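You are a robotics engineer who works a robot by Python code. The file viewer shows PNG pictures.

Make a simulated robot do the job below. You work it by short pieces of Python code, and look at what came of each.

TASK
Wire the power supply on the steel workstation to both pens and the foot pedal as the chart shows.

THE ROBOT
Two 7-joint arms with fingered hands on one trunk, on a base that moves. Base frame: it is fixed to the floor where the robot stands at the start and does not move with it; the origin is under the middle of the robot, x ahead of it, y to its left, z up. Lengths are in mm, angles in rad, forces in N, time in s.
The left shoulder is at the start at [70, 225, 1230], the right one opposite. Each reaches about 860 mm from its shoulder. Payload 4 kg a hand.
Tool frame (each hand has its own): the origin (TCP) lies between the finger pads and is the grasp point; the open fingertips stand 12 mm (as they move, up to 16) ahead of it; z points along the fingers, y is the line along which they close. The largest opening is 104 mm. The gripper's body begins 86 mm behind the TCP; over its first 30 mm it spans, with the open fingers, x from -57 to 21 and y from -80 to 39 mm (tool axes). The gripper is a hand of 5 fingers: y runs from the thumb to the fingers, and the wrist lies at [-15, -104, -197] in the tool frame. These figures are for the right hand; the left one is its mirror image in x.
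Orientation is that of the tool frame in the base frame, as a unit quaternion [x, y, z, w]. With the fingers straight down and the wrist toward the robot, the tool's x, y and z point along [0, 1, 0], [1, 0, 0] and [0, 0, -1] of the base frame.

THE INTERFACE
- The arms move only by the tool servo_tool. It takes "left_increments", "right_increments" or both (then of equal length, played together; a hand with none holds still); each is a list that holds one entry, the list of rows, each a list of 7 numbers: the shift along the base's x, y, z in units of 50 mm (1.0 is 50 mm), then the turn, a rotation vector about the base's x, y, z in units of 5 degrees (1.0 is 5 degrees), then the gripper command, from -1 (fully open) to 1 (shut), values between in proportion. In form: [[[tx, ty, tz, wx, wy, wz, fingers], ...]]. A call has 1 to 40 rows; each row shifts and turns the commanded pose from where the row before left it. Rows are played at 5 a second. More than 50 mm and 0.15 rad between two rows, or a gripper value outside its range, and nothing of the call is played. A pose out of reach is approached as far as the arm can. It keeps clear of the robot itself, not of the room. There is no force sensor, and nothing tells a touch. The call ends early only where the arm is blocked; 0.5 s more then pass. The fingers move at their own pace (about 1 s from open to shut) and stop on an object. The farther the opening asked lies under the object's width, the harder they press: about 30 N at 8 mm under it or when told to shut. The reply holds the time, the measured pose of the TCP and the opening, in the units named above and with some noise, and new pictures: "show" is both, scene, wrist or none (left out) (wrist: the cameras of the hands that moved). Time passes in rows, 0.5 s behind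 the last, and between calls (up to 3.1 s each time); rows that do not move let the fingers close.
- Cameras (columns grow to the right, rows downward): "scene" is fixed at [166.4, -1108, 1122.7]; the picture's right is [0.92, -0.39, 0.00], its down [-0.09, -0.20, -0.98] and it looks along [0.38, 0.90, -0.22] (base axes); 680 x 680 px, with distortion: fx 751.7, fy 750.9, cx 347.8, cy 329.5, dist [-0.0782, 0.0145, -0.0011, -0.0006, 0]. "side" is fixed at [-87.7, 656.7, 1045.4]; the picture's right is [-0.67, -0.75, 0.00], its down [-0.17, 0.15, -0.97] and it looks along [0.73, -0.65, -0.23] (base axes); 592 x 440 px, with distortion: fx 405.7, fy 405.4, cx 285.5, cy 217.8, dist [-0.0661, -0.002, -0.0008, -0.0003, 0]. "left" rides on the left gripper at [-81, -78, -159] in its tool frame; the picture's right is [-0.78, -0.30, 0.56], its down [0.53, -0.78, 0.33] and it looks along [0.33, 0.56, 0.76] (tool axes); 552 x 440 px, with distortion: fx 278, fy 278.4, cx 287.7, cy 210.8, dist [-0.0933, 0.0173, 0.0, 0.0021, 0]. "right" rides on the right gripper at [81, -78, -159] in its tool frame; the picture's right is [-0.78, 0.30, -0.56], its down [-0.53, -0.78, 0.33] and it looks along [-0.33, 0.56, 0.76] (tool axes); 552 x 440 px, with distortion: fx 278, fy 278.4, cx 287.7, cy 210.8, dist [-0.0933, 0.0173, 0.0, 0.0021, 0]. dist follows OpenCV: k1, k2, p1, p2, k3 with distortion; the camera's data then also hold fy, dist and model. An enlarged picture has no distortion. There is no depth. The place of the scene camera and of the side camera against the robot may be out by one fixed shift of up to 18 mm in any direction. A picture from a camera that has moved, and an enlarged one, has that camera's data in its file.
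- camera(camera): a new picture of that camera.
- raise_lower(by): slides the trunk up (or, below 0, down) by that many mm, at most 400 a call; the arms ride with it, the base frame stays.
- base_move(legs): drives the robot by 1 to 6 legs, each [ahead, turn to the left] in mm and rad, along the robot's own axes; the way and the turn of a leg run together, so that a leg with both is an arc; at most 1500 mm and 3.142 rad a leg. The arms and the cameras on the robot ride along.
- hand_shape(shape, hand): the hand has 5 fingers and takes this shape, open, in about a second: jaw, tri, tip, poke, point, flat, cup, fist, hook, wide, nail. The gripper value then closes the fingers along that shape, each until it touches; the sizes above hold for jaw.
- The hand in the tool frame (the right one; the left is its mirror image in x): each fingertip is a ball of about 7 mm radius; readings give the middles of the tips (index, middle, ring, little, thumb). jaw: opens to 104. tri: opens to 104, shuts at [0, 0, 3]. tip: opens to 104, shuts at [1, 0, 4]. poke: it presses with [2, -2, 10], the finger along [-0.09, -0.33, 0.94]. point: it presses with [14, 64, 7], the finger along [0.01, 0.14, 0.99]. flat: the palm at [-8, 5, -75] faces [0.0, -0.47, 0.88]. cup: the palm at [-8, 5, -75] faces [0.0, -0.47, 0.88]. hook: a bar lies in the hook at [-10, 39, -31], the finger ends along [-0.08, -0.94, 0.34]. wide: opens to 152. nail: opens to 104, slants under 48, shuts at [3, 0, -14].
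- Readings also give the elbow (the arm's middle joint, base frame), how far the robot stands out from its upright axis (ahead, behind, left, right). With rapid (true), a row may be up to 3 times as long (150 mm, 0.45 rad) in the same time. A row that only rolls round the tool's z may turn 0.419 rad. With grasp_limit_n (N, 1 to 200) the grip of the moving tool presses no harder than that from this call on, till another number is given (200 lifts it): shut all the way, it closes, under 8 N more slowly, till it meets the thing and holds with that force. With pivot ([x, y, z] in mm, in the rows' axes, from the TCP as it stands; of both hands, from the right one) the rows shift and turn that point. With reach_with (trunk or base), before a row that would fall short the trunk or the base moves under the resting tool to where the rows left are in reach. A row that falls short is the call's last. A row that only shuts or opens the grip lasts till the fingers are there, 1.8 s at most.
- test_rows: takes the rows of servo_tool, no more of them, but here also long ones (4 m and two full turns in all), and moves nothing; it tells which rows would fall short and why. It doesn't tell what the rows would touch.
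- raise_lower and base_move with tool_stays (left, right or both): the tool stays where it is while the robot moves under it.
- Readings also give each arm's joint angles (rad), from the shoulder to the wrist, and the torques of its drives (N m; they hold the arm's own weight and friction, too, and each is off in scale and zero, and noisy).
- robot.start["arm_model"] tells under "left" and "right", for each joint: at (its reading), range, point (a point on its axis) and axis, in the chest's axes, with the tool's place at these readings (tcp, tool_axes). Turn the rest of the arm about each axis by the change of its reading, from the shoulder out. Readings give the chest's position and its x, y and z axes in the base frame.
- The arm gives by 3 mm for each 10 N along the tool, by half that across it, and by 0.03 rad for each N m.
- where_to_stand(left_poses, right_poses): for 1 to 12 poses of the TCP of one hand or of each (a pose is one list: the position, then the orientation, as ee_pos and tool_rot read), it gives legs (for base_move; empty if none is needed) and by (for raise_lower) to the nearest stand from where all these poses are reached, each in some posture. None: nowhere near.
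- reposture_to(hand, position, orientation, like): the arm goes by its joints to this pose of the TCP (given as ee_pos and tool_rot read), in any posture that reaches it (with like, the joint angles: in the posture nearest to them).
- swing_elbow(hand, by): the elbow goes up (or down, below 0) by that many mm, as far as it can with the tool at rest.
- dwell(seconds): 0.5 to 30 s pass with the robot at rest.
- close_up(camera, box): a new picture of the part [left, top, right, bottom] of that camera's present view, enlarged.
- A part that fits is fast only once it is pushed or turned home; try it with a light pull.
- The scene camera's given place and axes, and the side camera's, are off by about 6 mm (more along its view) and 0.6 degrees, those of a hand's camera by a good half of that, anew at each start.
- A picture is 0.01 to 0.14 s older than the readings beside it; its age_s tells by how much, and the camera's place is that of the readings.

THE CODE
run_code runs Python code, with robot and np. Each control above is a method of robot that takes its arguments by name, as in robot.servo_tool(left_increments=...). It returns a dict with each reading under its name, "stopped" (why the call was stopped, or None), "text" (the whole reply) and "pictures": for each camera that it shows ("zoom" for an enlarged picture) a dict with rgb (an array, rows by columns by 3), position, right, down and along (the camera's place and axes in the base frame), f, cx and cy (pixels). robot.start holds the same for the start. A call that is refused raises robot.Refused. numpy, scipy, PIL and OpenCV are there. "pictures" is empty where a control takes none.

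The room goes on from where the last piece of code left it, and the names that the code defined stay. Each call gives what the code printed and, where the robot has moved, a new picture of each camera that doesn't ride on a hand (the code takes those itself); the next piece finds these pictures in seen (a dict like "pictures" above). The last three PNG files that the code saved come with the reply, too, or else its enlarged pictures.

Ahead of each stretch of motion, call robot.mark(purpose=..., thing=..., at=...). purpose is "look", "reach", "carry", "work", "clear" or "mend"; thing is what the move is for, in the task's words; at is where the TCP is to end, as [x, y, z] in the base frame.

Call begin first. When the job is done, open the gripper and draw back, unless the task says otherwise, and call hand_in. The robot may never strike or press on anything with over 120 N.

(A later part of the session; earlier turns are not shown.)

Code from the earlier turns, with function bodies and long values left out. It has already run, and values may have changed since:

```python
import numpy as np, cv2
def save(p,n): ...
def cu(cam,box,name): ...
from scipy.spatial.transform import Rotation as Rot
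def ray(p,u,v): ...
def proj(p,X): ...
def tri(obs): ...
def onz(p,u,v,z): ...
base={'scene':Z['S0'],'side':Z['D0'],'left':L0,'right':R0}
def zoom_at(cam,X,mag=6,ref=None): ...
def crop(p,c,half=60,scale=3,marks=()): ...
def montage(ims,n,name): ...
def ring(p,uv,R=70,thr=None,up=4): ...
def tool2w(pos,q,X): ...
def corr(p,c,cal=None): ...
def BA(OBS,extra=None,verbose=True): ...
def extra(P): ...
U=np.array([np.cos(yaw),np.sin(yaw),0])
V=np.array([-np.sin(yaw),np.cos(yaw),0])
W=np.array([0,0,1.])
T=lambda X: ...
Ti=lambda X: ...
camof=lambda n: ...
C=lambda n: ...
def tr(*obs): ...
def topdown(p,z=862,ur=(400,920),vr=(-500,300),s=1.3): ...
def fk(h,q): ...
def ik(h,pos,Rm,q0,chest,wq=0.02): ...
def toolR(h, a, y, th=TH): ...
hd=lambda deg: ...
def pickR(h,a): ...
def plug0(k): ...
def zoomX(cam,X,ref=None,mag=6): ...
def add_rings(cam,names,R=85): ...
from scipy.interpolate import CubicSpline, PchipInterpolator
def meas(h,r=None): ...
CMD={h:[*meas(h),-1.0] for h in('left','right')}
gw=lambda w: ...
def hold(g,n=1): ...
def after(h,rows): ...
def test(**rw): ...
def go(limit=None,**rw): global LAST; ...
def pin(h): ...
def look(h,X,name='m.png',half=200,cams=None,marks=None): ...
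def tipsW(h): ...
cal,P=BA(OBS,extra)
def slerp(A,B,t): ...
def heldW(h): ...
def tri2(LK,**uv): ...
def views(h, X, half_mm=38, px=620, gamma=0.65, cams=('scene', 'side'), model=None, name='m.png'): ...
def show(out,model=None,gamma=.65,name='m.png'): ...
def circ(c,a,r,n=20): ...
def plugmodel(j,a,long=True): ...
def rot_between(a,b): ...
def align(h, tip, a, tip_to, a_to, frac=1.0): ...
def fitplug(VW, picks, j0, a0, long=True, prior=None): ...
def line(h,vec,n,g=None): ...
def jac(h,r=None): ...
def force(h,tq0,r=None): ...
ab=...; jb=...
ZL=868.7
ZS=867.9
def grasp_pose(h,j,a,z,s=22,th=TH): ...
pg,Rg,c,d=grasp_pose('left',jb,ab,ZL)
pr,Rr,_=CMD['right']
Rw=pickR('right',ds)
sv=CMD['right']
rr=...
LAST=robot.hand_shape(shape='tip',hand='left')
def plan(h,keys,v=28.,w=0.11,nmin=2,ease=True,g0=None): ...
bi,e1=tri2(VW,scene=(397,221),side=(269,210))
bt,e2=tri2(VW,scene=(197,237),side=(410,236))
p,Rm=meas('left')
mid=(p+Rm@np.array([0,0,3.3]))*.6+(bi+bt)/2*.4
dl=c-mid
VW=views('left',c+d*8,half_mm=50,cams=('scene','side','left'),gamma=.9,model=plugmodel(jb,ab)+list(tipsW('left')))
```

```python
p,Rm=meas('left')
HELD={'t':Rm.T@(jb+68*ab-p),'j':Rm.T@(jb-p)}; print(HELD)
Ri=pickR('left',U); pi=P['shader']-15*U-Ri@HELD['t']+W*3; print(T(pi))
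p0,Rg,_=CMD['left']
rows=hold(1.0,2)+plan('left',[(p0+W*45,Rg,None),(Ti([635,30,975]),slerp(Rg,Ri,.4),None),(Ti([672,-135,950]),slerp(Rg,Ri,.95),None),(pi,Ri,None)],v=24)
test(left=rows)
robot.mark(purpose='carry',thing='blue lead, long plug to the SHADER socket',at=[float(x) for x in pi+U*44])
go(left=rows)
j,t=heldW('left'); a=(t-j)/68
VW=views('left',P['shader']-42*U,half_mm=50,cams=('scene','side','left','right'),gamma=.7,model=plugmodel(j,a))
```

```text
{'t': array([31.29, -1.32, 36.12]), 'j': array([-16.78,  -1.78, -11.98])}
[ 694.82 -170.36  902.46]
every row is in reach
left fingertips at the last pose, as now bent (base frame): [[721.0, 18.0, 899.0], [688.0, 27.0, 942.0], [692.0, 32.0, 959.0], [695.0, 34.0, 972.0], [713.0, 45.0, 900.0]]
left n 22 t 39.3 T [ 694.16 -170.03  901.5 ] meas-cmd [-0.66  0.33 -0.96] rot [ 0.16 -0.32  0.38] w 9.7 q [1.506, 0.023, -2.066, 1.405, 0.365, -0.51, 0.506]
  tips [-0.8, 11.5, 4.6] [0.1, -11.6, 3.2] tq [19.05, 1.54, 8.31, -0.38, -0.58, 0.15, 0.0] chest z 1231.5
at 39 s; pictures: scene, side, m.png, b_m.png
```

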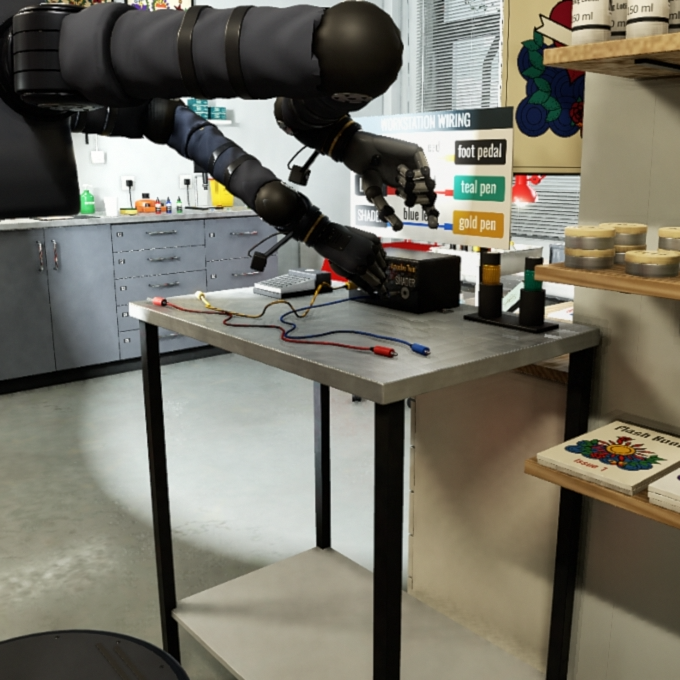

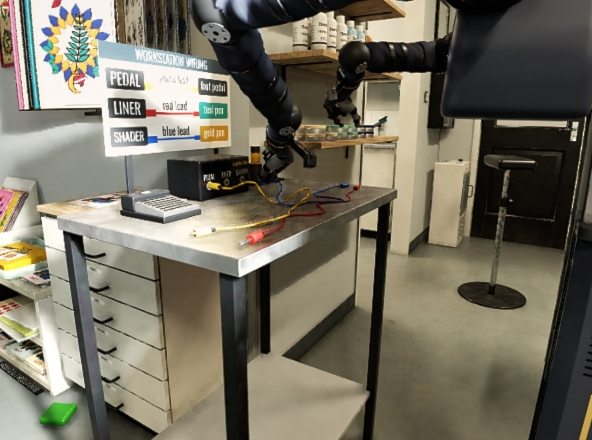

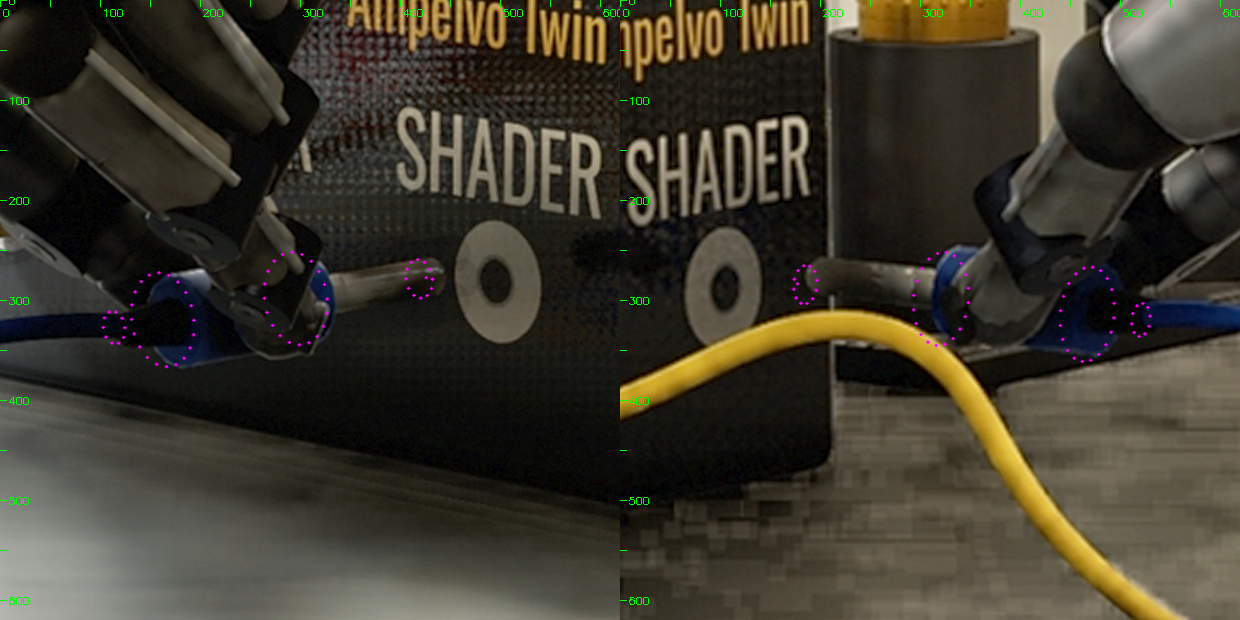

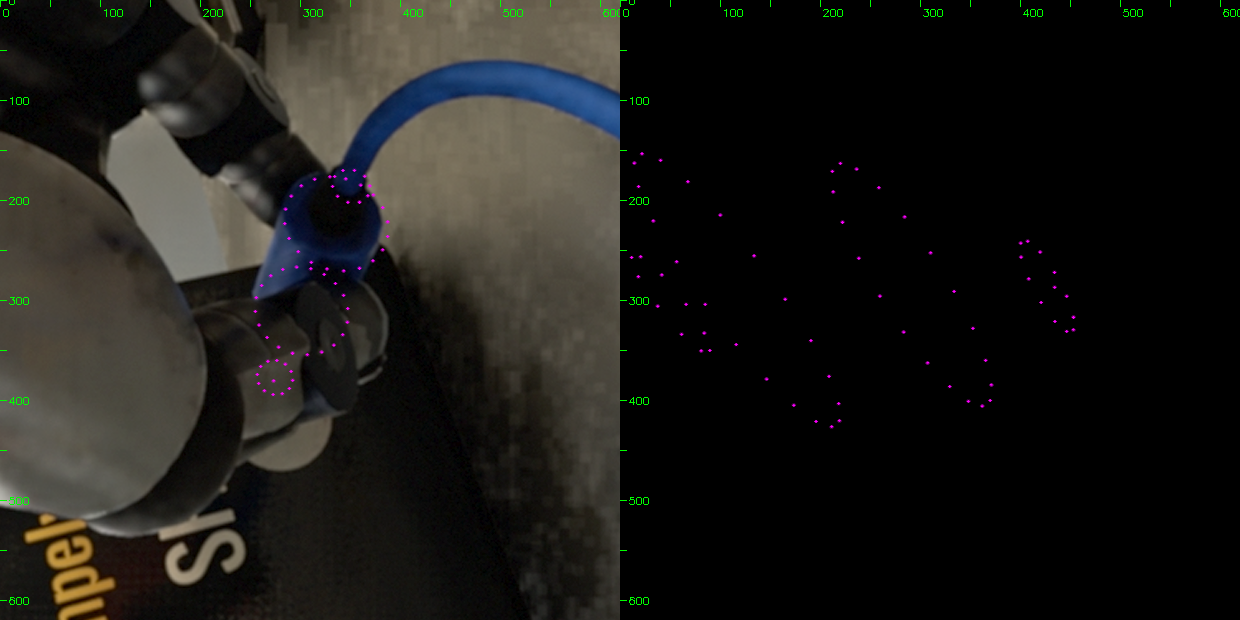

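```python
j,a=fitplug(VW,[('scene',66.4,430,276),('scene',0,127,326),('scene',10.3,177,320),('side',66.4,200,276),('side',0,526,314),('side',39,339,292)],j,a)
print(T(P['shader']))
show({k:VW[k] for k in('scene','side')},plugmodel(j,a)+[circ(P['shader'],U,10,30)],.55,name='m2.png')
pn,Rn=align('left',j+68*a,a,P['shader']-3*U+W*0.2,U)
print(T(pn-CMD['left'][0]),np.degrees(Rot.from_matrix(Rn@CMD['left'][1].T).as_rotvec()))
```

```text
res [[3.9, -0.0], [-1.3, 0.8], [-2.2, -1.3], [-0.9, 0.4], [6.0, 0.4], [-5.2, -0.3]]
j [ 673.72 -171.4   898.45] tip [ 741.72 -172.08  899.24] axis [ 1.   -0.01  0.01] deg [89.12 -0.57  0.67]
[ 757.49 -169.04  896.04]
[12.8   2.57 -2.45] [-0.19  0.64  0.57]
at 39 s; pictures: m2.png
```

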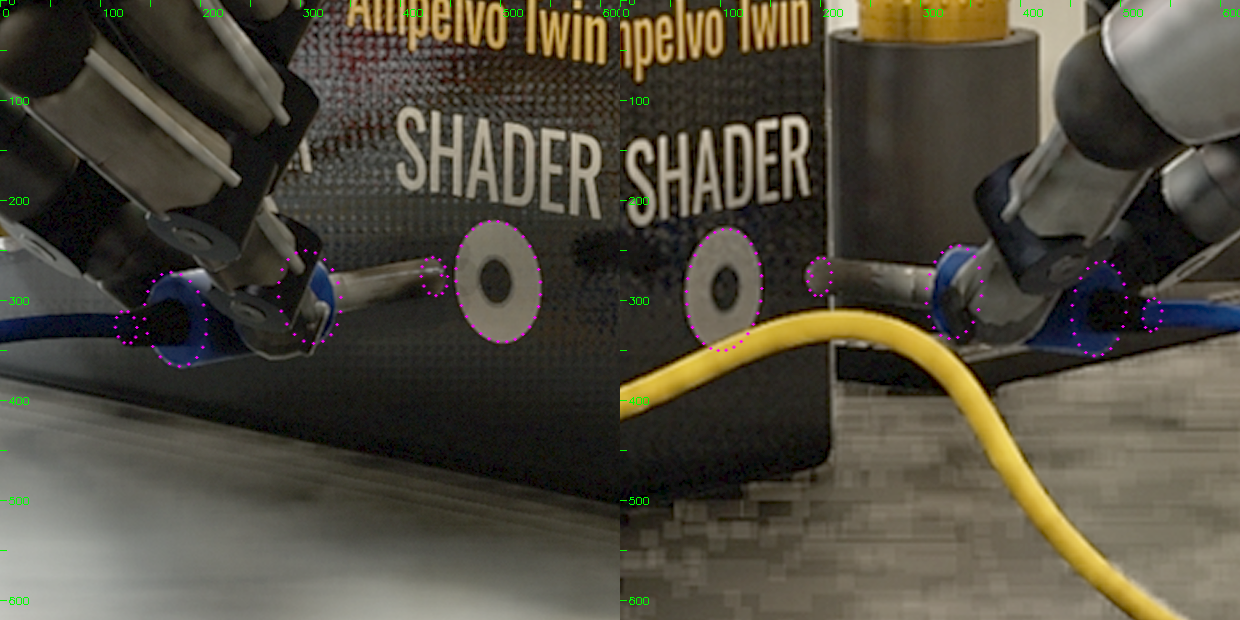

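```python
robot.mark(purpose='work',thing='blue lead, long plug into the SHADER socket',at=[float(x) for x in pn+U*32])
rows=plan('left',[(pn,Rn,None)],v=5,w=.04,ease=False)+line('left',U*8,3)
go(left=rows); tq0=np.array(LAST['left_joint torques'])
VW=views('left',P['shader']-28*U,half_mm=40,gamma=.55,model=plugmodel(P['shader']-63*U,U))
```

```text
left n 6 t 40.7 T [ 713.56 -166.73  899.  ] meas-cmd [-2.06  1.06 -1.  ] rot [ 0.2  -0.12  0.01] w 9.8 q [1.52, -0.005, -2.105, 1.312, 0.41, -0.429, 0.506]
  tips [-0.8, 11.5, 4.6] [0.1, -11.6, 3.2] tq [20.06, -0.22, 7.61, -1.03, -0.31, 0.23, -0.13] chest z 1231.9
at 41 s; pictures: scene, side, m.png
```

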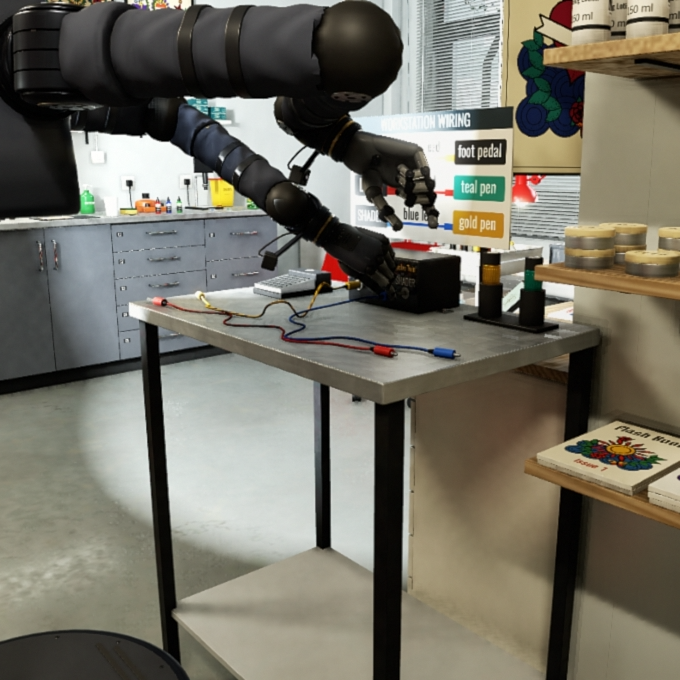

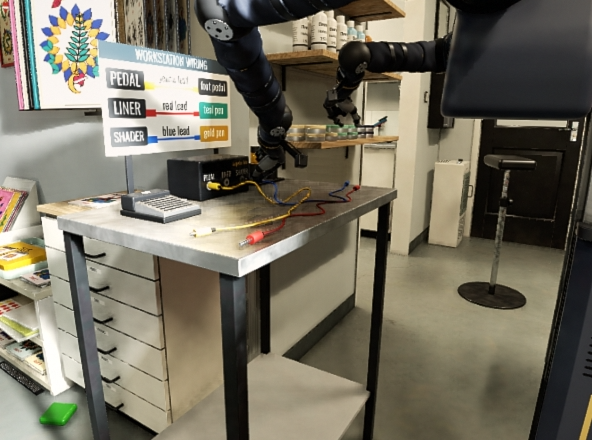

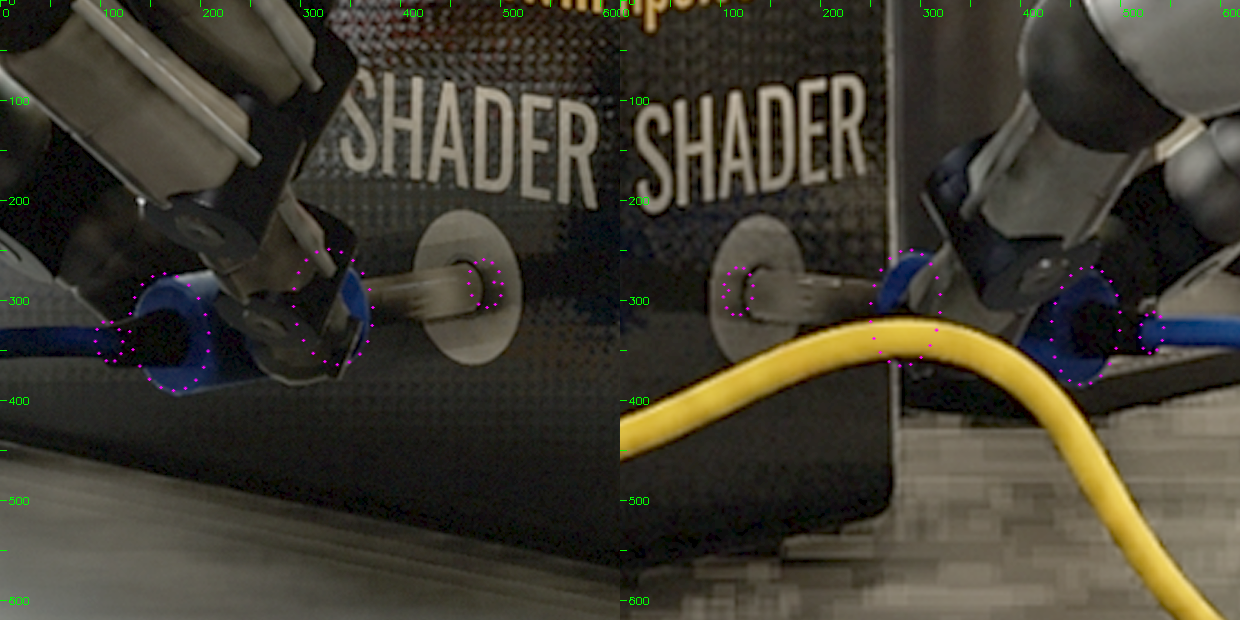

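```python
go(left=line('left',U*20+W*.4,5)+line('left',U*12,5))
force('left',tq0)
VW=views('left',P['shader']-18*U,half_mm=35,gamma=.55,model=plugmodel(P['shader']-39*U,U)[:3])
cs,ds=plug0('Bs')
VW2=views('right',Ti([560,-410,868]),half_mm=80,cams=('scene','right'),gamma=.9,name='m2.png')
```

```text
left n 10 t 43.6 T [ 740.72 -169.34  901.  ] meas-cmd [-6.9  -1.55  0.6 ] rot [ 0.02  0.31 -0.34] w 9.6 q [1.501, -0.028, -2.087, 1.178, 0.578, -0.335, 0.319]
  tips [-0.7, 9.9, 3.8] [-3.1, -12.2, 3.1] tq [22.87, 3.14, 7.28, -5.27, -0.98, -0.68, -0.36] chest z 1232.4
F [10.07 -1.76 -1.73] res [ 0.47  0.55 -0.37 -0.27 -0.02  0.02  0.04] | wrench [10.29 -0.43 -1.76] [-0.33 -0.06 -0.16]
at 44 s; pictures: scene, side, m.png, m2.png
```

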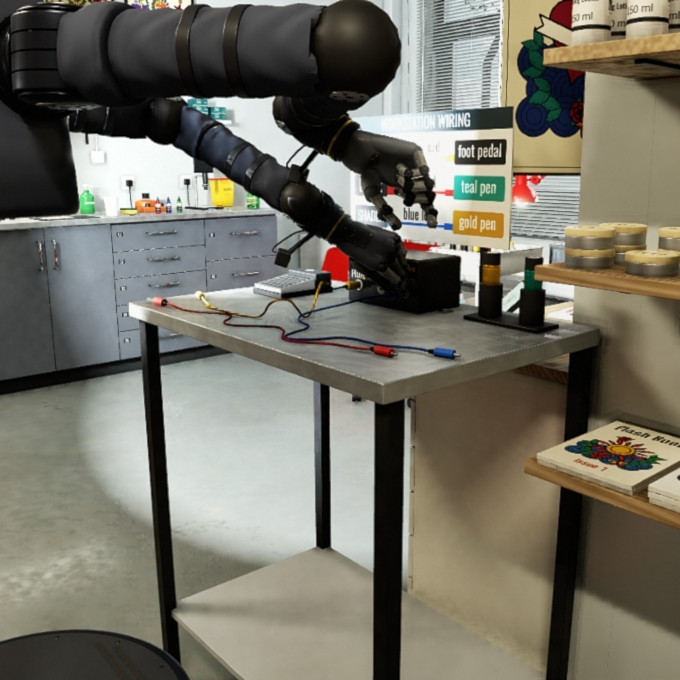

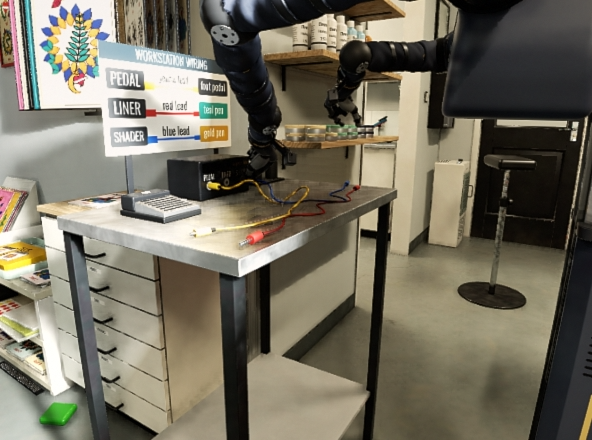

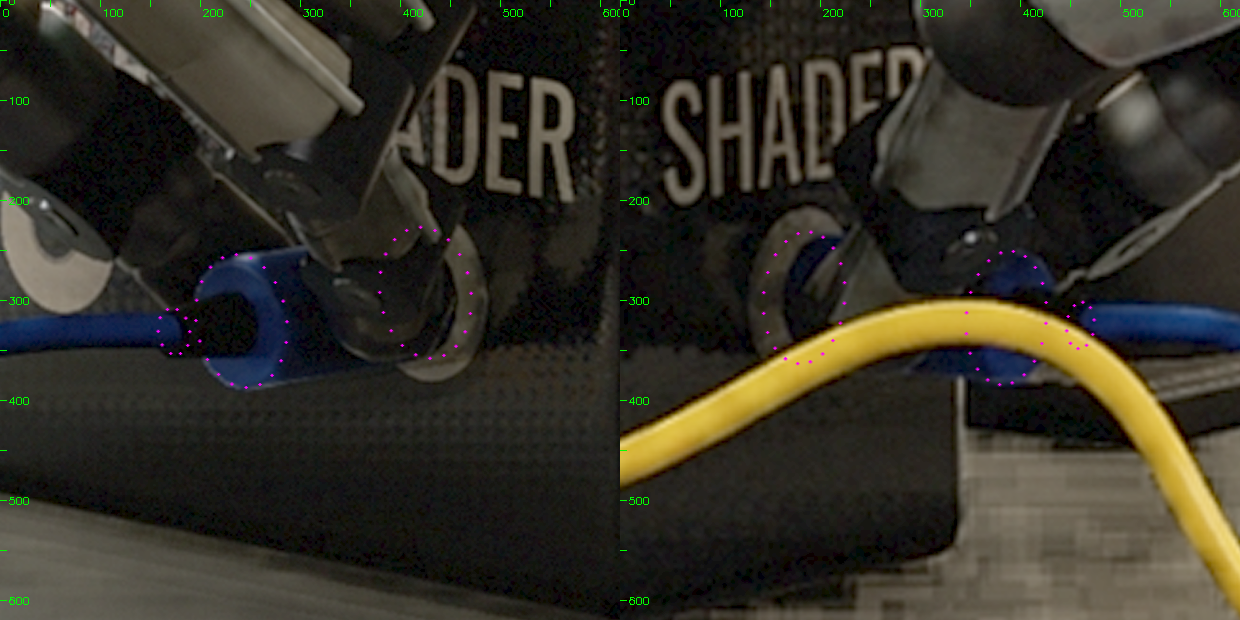

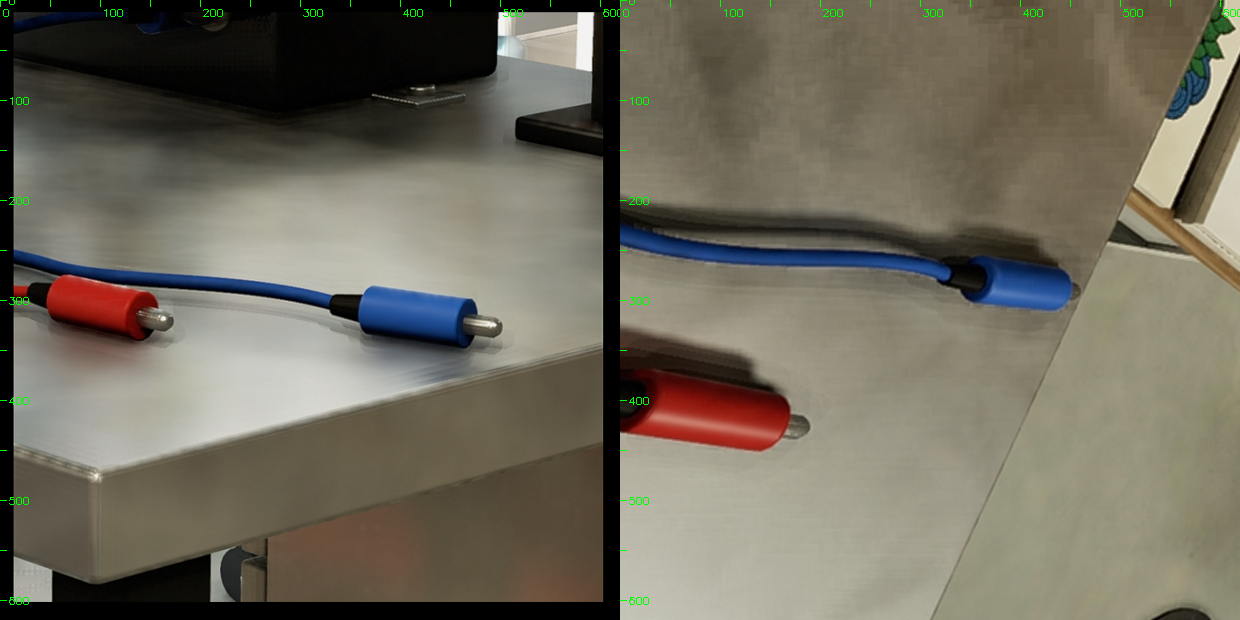

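```python
go(left=line('left',U*5+V*1.0,3))
force('left',tq0)
VW=views('left',P['shader']-18*U,half_mm=35,gamma=.45,model=plugmodel(P['shader']-39*U,U)[:3])
```

```text
left n 3 t 44.4 T [ 742.69 -168.66  900.8 ] meas-cmd [-9.93 -1.88  0.4 ] rot [ 0.01  0.53 -0.22] w 9.6 q [1.477, -0.019, -2.049, 1.162, 0.62, -0.339, 0.236]
  tips [-0.7, 9.9, 3.8] [-3.1, -12.2, 3.1] tq [23.25, 3.89, 7.56, -6.36, -1.37, -0.7, -0.42] chest z 1233.2
F [14.93 -4.21 -3.31] res [ 0.16  0.9  -0.4   0.02 -0.1   0.02  0.07] | wrench [12.59 -0.92 -3.37] [-0.83 -0.69 -0.03]
at 44 s; pictures: scene, side, m.png
```

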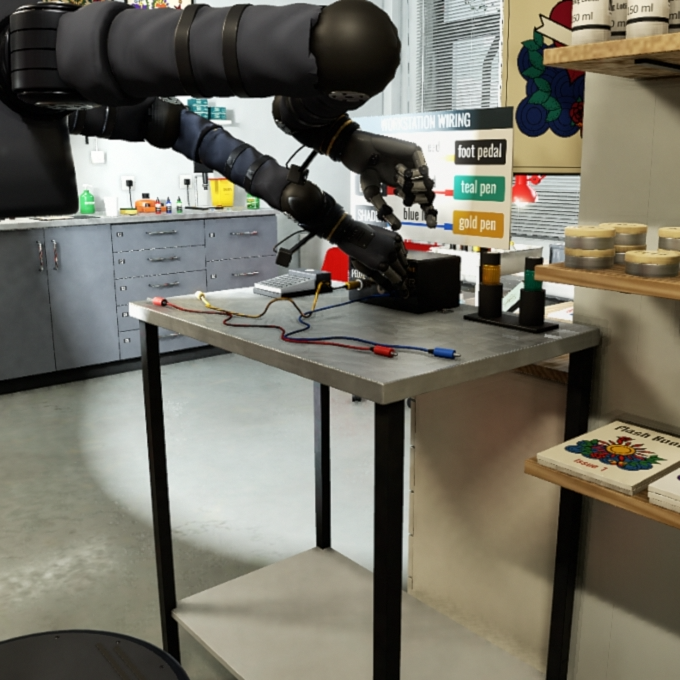

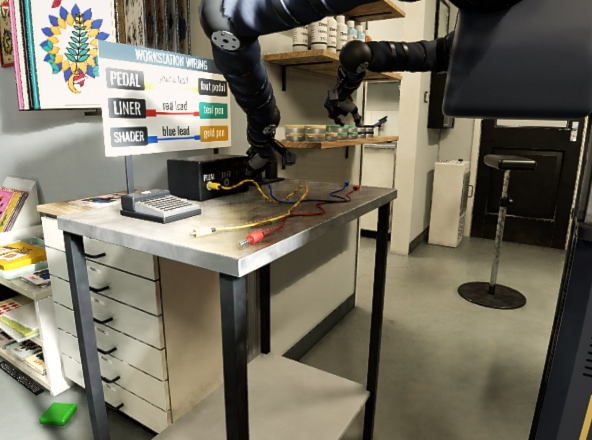

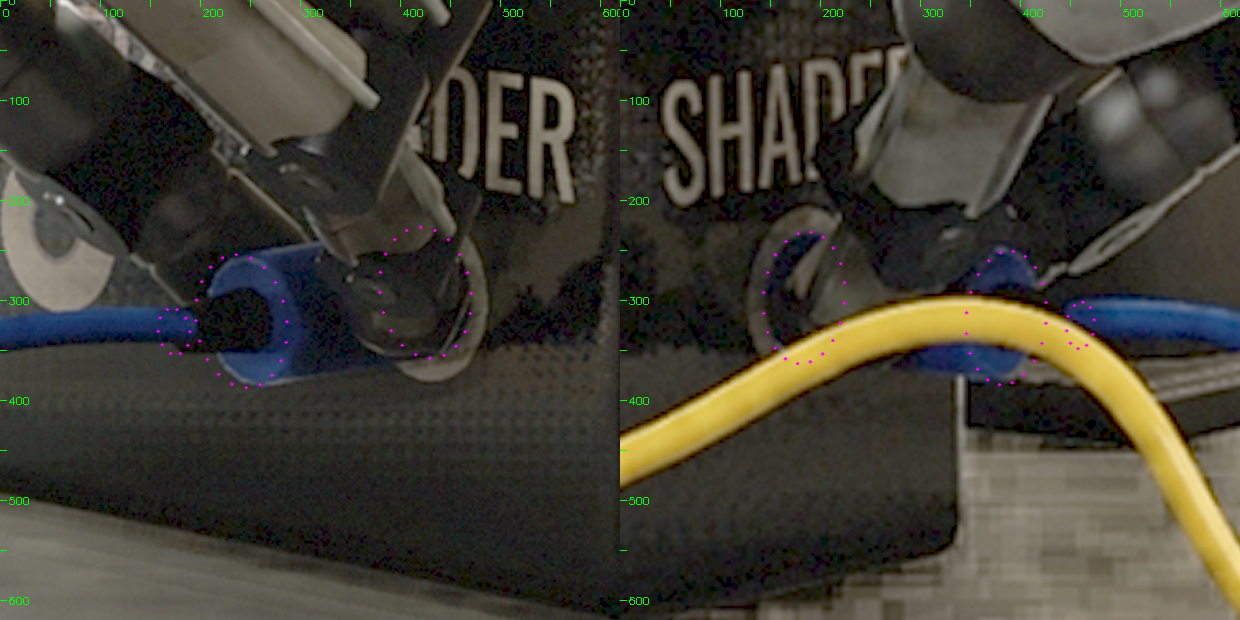

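```python
go(left=line('left',-U*9-V*1.0,3)+line('left',-U*3.5,2))
force('left',tq0)
VW=views('left',P['shader']-18*U,half_mm=35,gamma=.45,model=plugmodel(P['shader']-39*U,U)[:3])
VW2=views('right',Ti([578,-425,868]),half_mm=40,cams=('scene','side','right'),gamma=.9,name='m2.png')
```

```text
left n 5 t 46.6 T [ 740.55 -168.14  899.9 ] meas-cmd [ 0.43 -0.36 -0.5 ] rot [ 0.17 -0.01  0.12] w 10.4 q [1.459, -0.002, -2.018, 1.199, 0.567, -0.384, 0.251]
  tips [-1.3, 11.0, 4.3] [2.9, -9.9, 2.4] tq [18.89, -1.05, 7.54, 1.04, -0.12, 0.88, -0.05] chest z 1231.9
F [-2.86 -1.54  0.07] res [-0.26  1.18 -0.39  0.43 -0.03  0.04 -0.03] | wrench [-6.16  3.11  0.98] [-0.62 -0.4  -0.31]
at 47 s; pictures: scene, side, m.png, m2.png, b_m2.png
```

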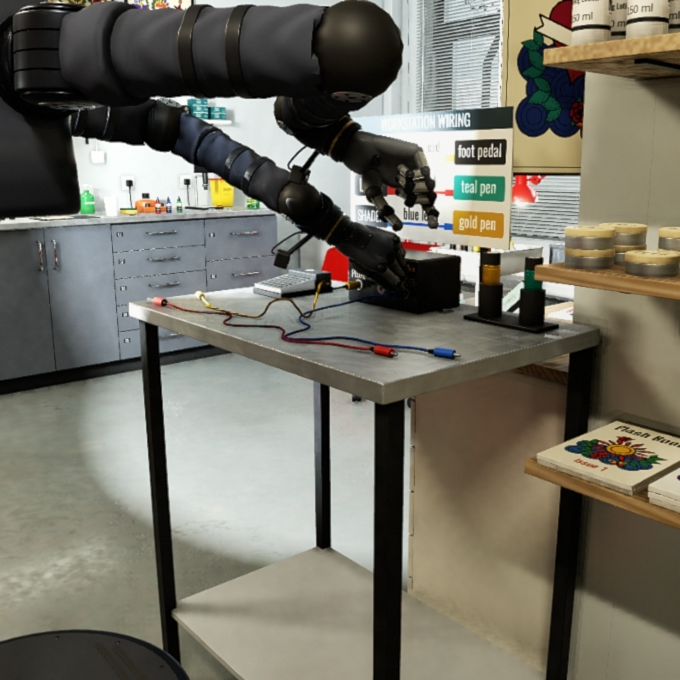

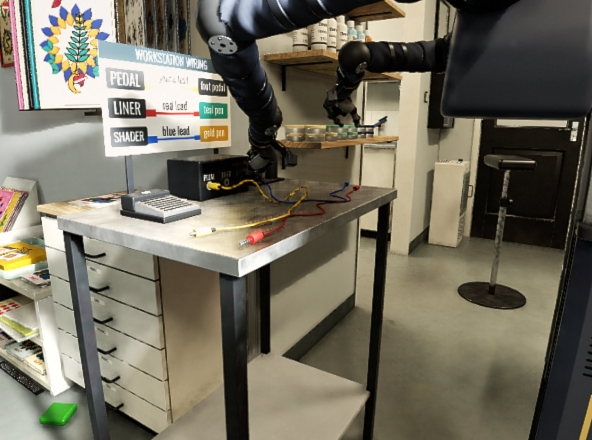

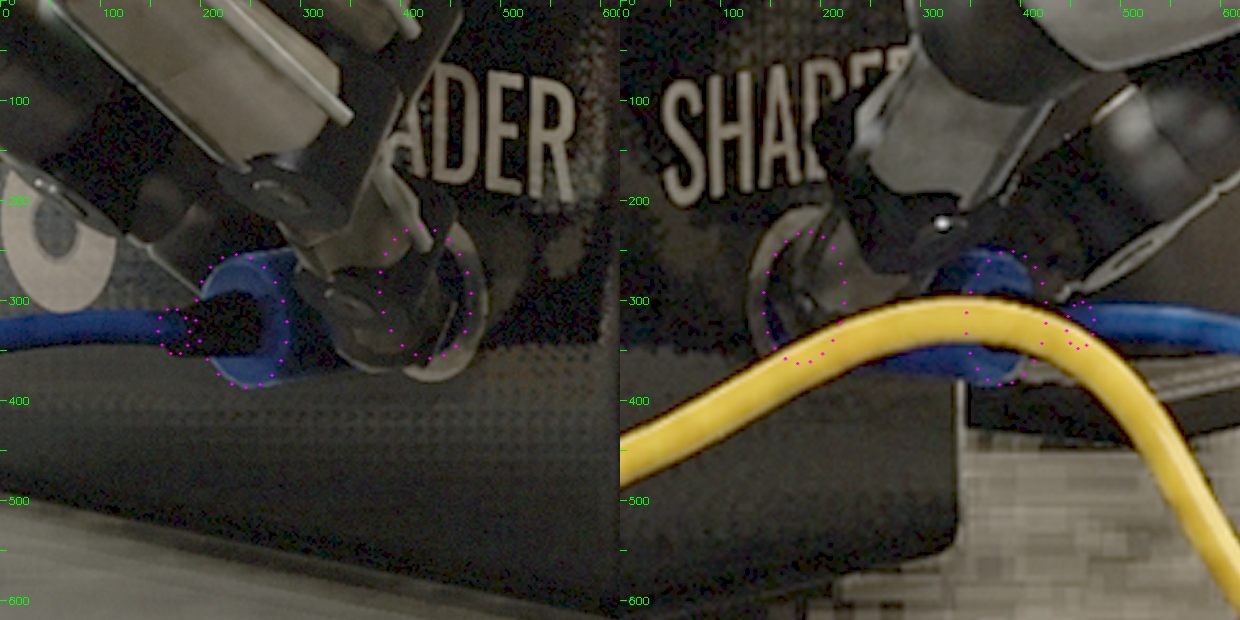

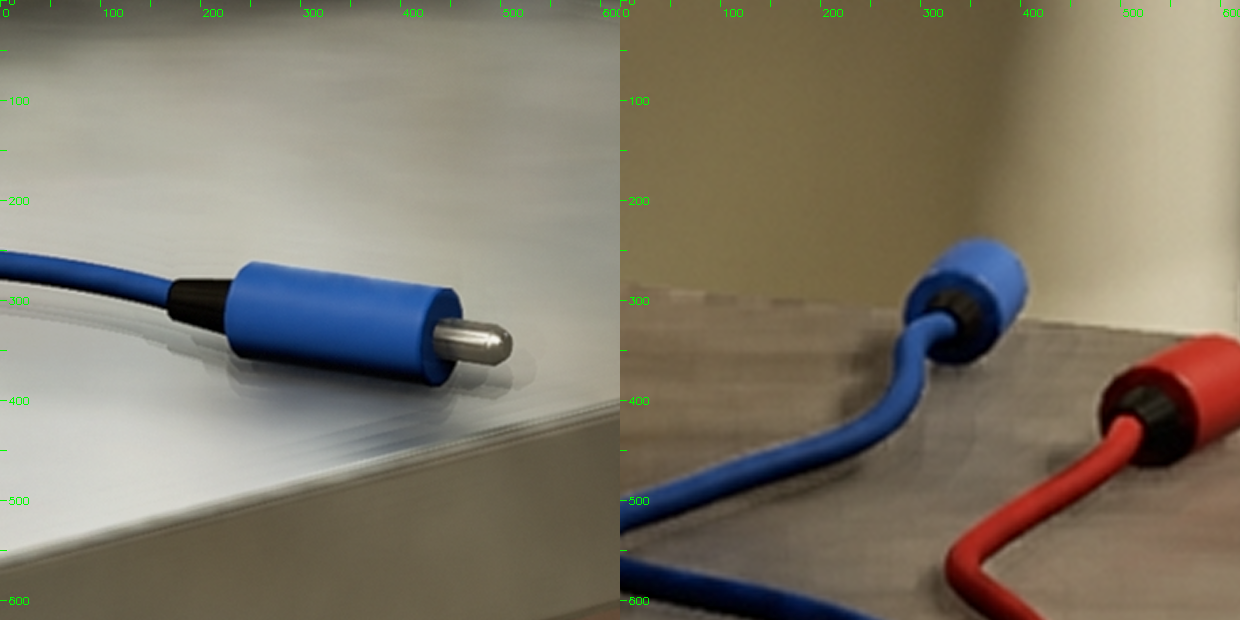

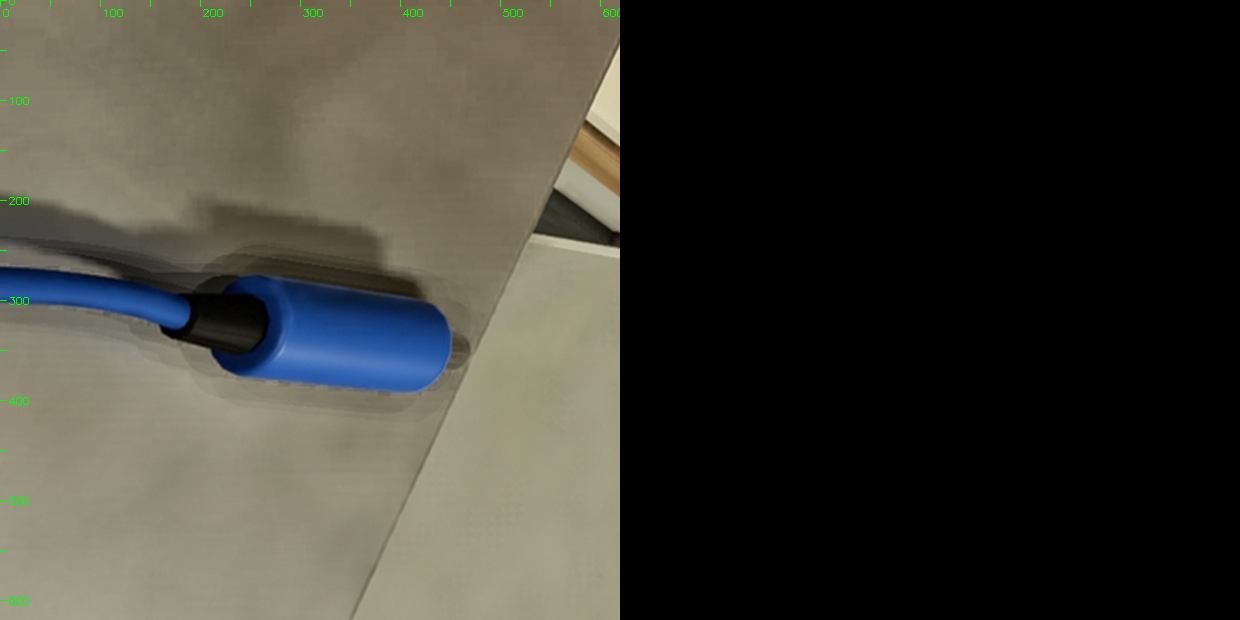

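```python
js,as_=fitplug(VW2,[('scene',0,172,300),('scene',39,441,337),('scene',46.4,502,344),('side',0,315,324),('side',10.3,333,314),('side',39,362,286),('right',0,178,315),('right',10.3,249,325),('right',39,415,346),('right',46.4,452,350)],Ti([570,-400,868]),hd(-65),long=False)
cr,dr=plug0('Rl')
VW=views('left',cr+dr*10,half_mm=50,gamma=1.0,model=plugmodel(P['Rlj'],dr))
cu('scene',[130,255,470,385],'s_all')
```

```text
res [[-3.3, -6.2], [0.5, 1.0], [-7.4, 2.6], [0.8, 5.9], [-6.8, 5.4], [-7.7, 5.1], [3.4, 3.7], [1.7, 2.5], [4.9, 2.9], [6.6, 3.8]]
j [ 569.59 -407.88  868.3 ] tip [ 583.28 -453.89  867.61] axis [ 0.29 -0.96 -0.01] deg [ 16.56 -73.41  -0.82]
at 47 s; pictures: m.png, s_all.png
```

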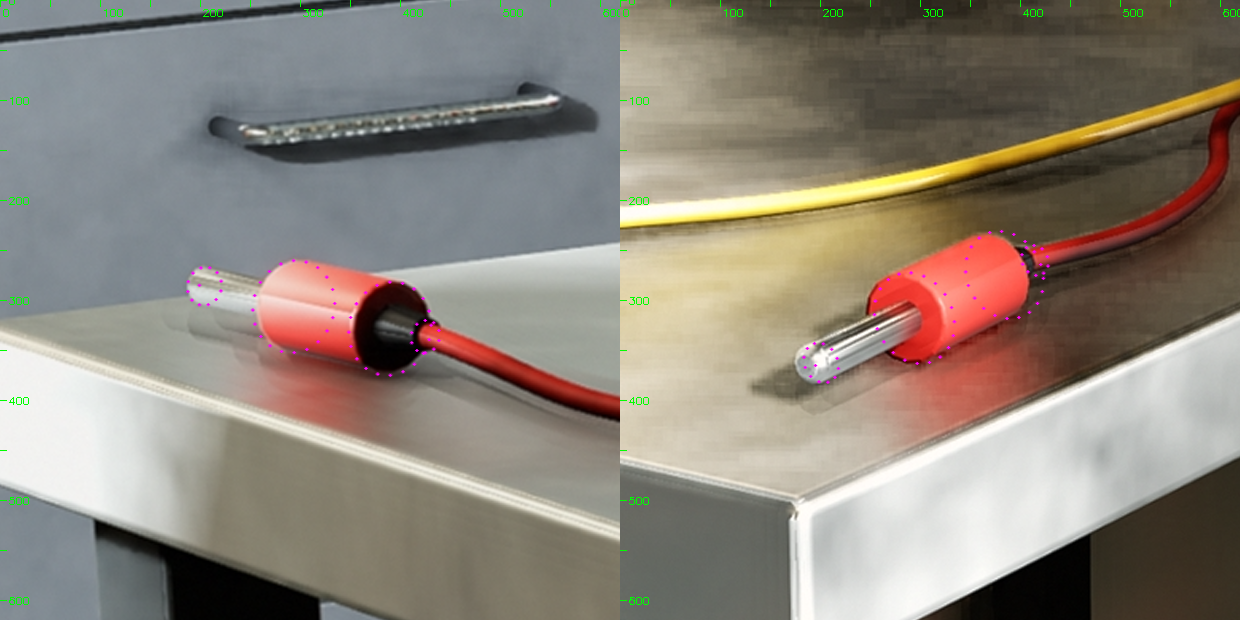

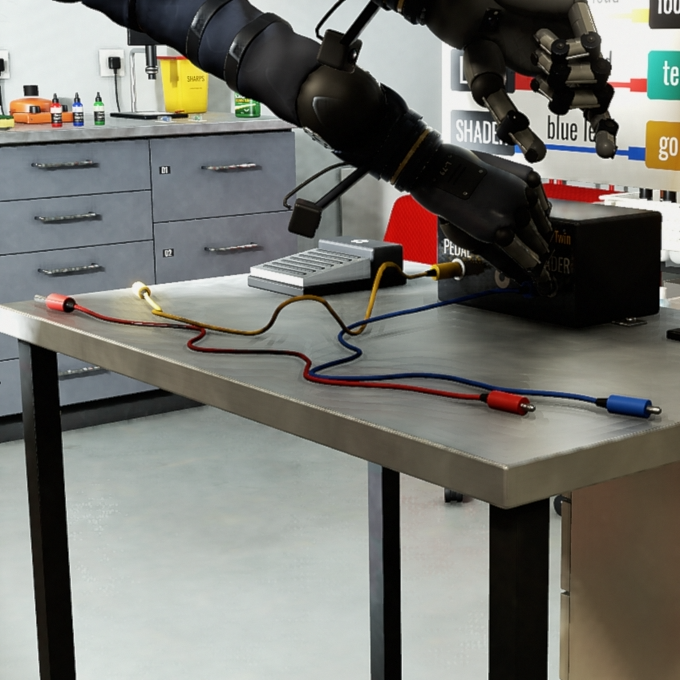

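```python
pgl,Rgl,cl,dl_=grasp_pose('left',P['Rlj'],dr,ZL,s=23)
pl,Rl_,_=CMD['left']
rl=hold(gw(36),1)+plan('left',[(pl+W*45-U*18,Rl_,None),(Ti([600,10,1000]),slerp(Rl_,Rgl,.55),None),(pgl+W*80-dl_*10,Rgl,None),(pgl+W*26,Rgl,gw(38))],v=30,w=.11,g0=gw(36))
test(left=rl)
pg,Rg,c,d=grasp_pose('right',js,as_,ZS+.3,s=23)
rr=plan('right',[(pg+W*60,Rg,None),(pg+W*22,Rg,gw(32))])
test(right=rr)
```

```text
every row is in reach
left fingertips at the last pose, as now bent (base frame): [[405.0, 298.0, 893.0], [407.0, 258.0, 944.0], [402.0, 264.0, 961.0], [399.0, 268.0, 973.0], [385.0, 291.0, 898.0]]
every row is in reach
right fingertips at the last pose, as now bent (base frame): [[695.0, -236.0, 889.0], [653.0, -227.0, 931.0], [654.0, -234.0, 949.0], [653.0, -238.0, 961.0], [649.0, -265.0, 890.0]]
at 47 s; pictures: scene, side
```

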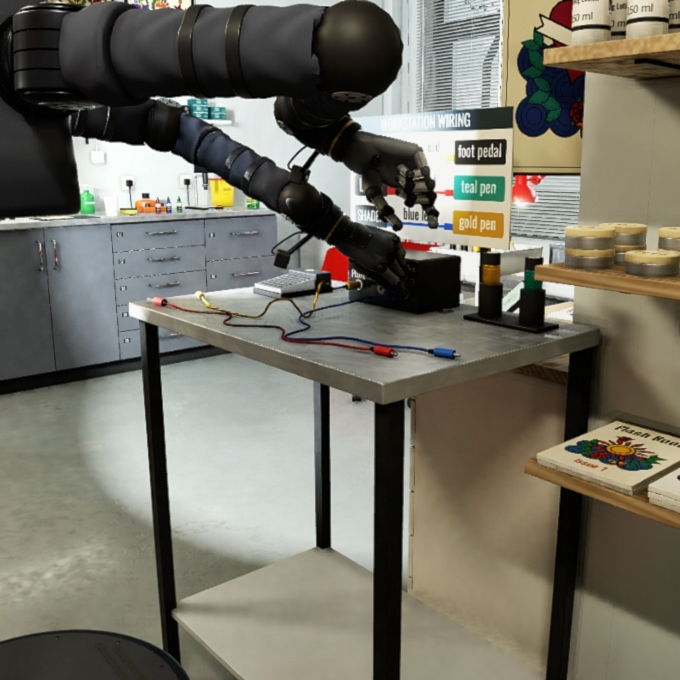

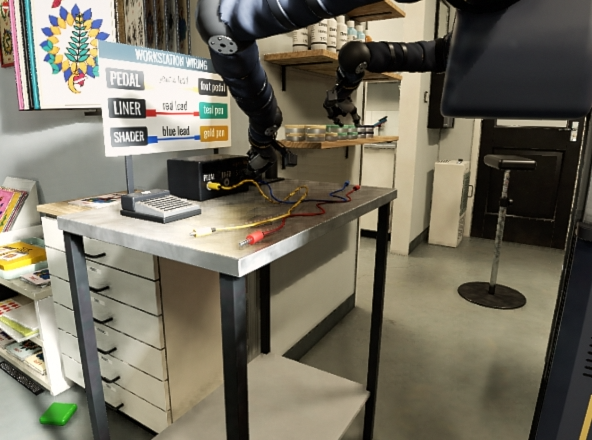

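```python
robot.mark(purpose='clear',thing='blue lead, long plug',at=[float(x) for x in pgl+W*26])
go(left=rl)
robot.mark(purpose='reach',thing='blue lead, short plug',at=[float(x) for x in pg])
go(right=rr)
VW=views('right',c+W*10,half_mm=45,cams=('scene','side','right'),gamma=.8,model=plugmodel(js,as_,False)+list(tipsW('right')))
```

```text
left n 23 t 52.9 T [459.61 169.66 895.7 ] meas-cmd [-2.24  0.02 -1.69] rot [-0.21  0.04  0.17] w 38.9 q [1.627, 0.147, -2.335, 2.206, 1.023, -1.911, 2.032]
  tips [-0.2, 25.8, 4.6] [0.2, -26.5, 2.1] tq [15.13, 0.95, 4.43, 1.2, -0.16, -0.87, -0.05] chest z 1231.7
right n 9 t 55.2 T [ 574.86 -426.48  891.9 ] meas-cmd [-0.52  0.88 -0.99] rot [-0.22 -0.15 -0.15] w 34.6 q [1.274, 1.271, -1.927, 2.14, 0.051, -1.227, 0.887]
  tips [0.3, 23.0, 3.8] [0.4, -25.5, 2.8] tq [8.47, 2.99, 7.76, 1.6, -0.88, -0.18, 0.03] chest z 1230.9
at 55 s; pictures: scene, side, m.png, b_m.png
```

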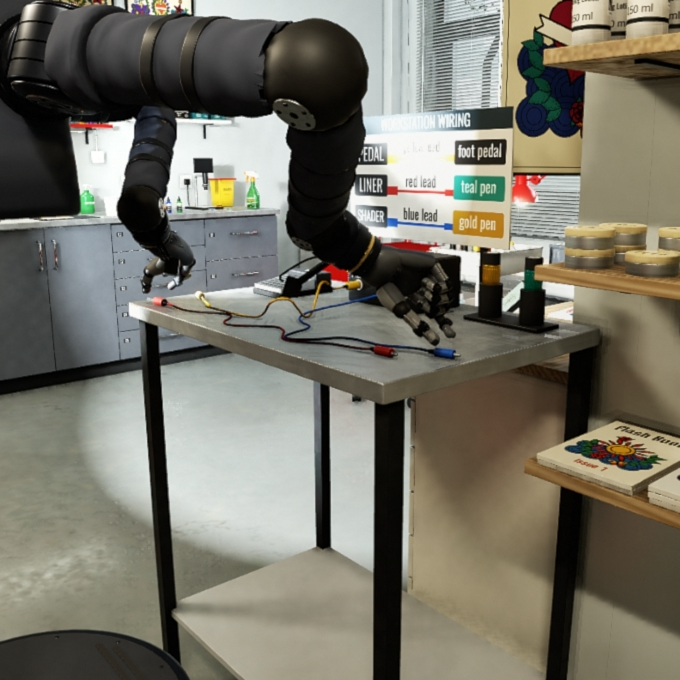

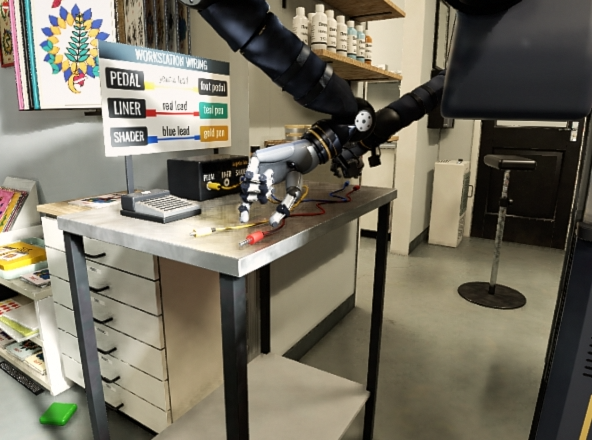

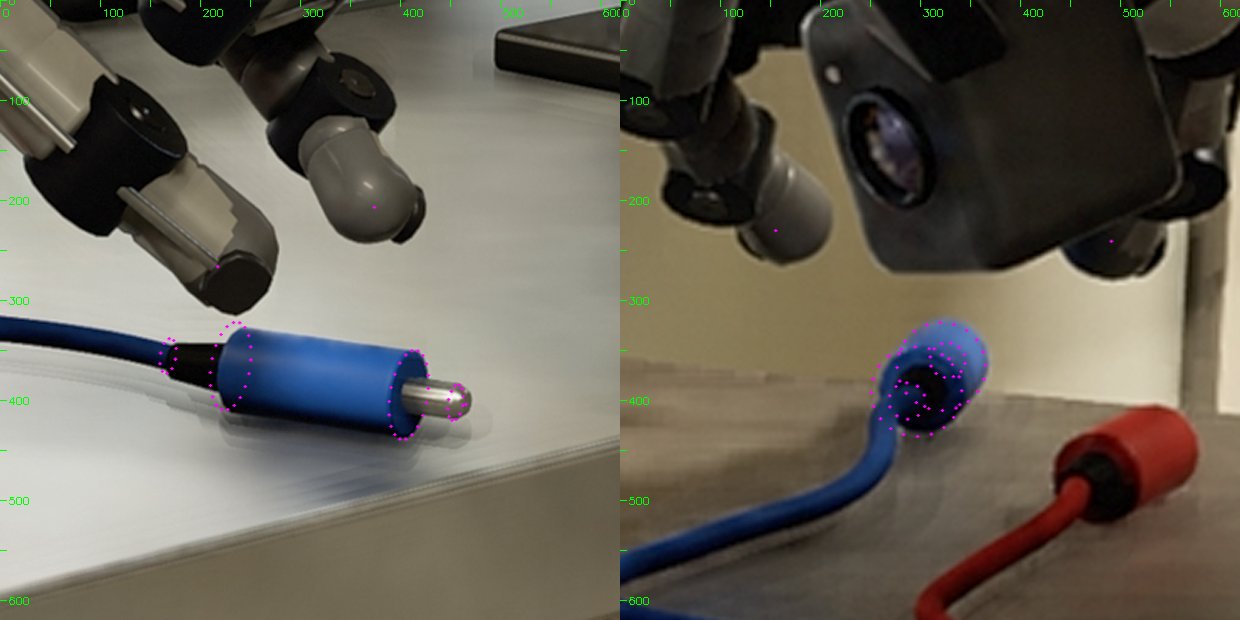

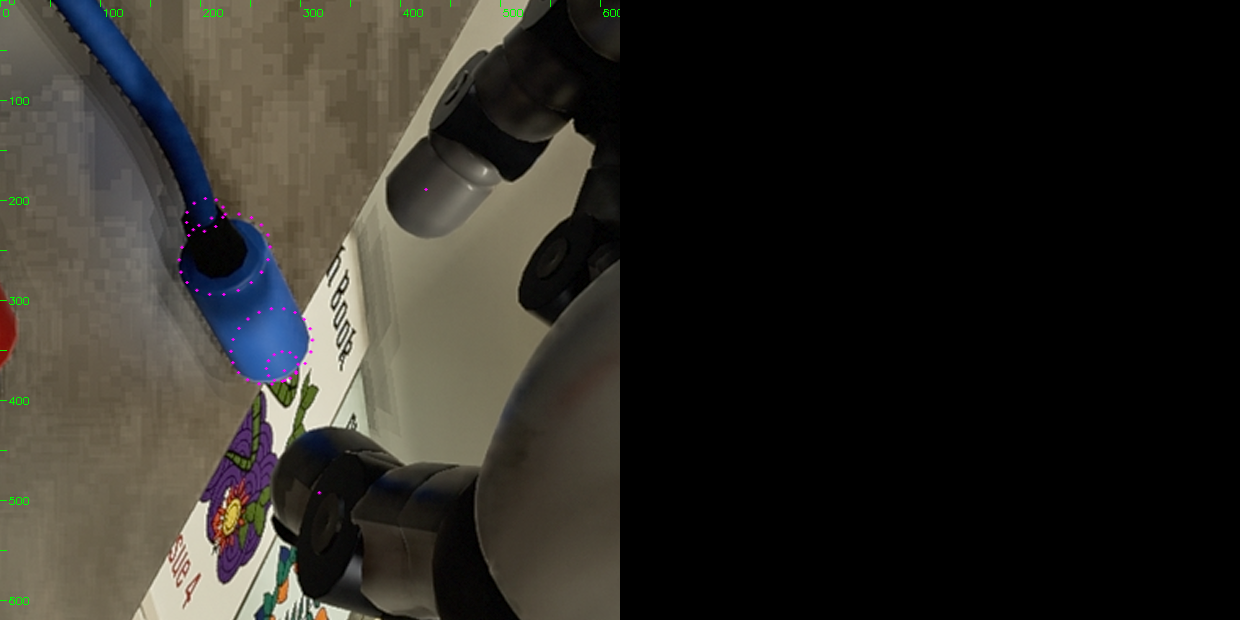

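```python
bi,e1=tri2(VW,scene=(368,197),side=(166,220)); bt,e2=tri2(VW,scene=(226,255),side=(490,228))
p,Rm=meas('right'); print(T(bi),e1,T(bt),e2,[T(x) for x in tipsW('right')],T(c))
mid=(p+Rm@np.array([.3,0,3.3]))*.4+(bi+bt)/2*.6
dl=c-mid; print(T(dl))
go(right=plan('right',[(CMD['right'][0]+dl,None,gw(28))],v=11)+hold(1.0))
VW=views('right',c,half_mm=45,cams=('scene','right'),gamma=.8,model=plugmodel(js,as_,False)+list(tipsW('right')))
VW2=views('left',cl+W*12,half_mm=50,cams=('scene','side','left'),gamma=.9,model=plugmodel(P['Rlj'],dr)+list(tipsW('left')),name='m2.png')
```

```text
[ 596.08 -422.5   890.71] [0.1, 0.1] [ 551.54 -436.33  891.31] [0.0, 0.0] [array([ 597.63, -422.36,  889.04]), array([ 550.89, -435.32,  889.61])] [ 576.15 -429.93  868.2 ]
[  1.68  -0.87 -22.15]
right n 5 t 56.9 T [ 575.78 -426.54  871.9 ] meas-cmd [-1.28  1.68  1.16] rot [-0.25 -0.33 -0.14] w 12.1 q [1.227, 1.237, -1.934, 2.089, 0.003, -1.211, 0.934]
  tips [-1.0, 13.3, 4.6] [-0.3, -13.5, 2.9] tq [8.09, 4.35, 6.47, 2.08, -0.41, -0.25, 0.05] chest z 1230.9
at 57 s; pictures: scene, side, m.png, m2.png, b_m2.png
```

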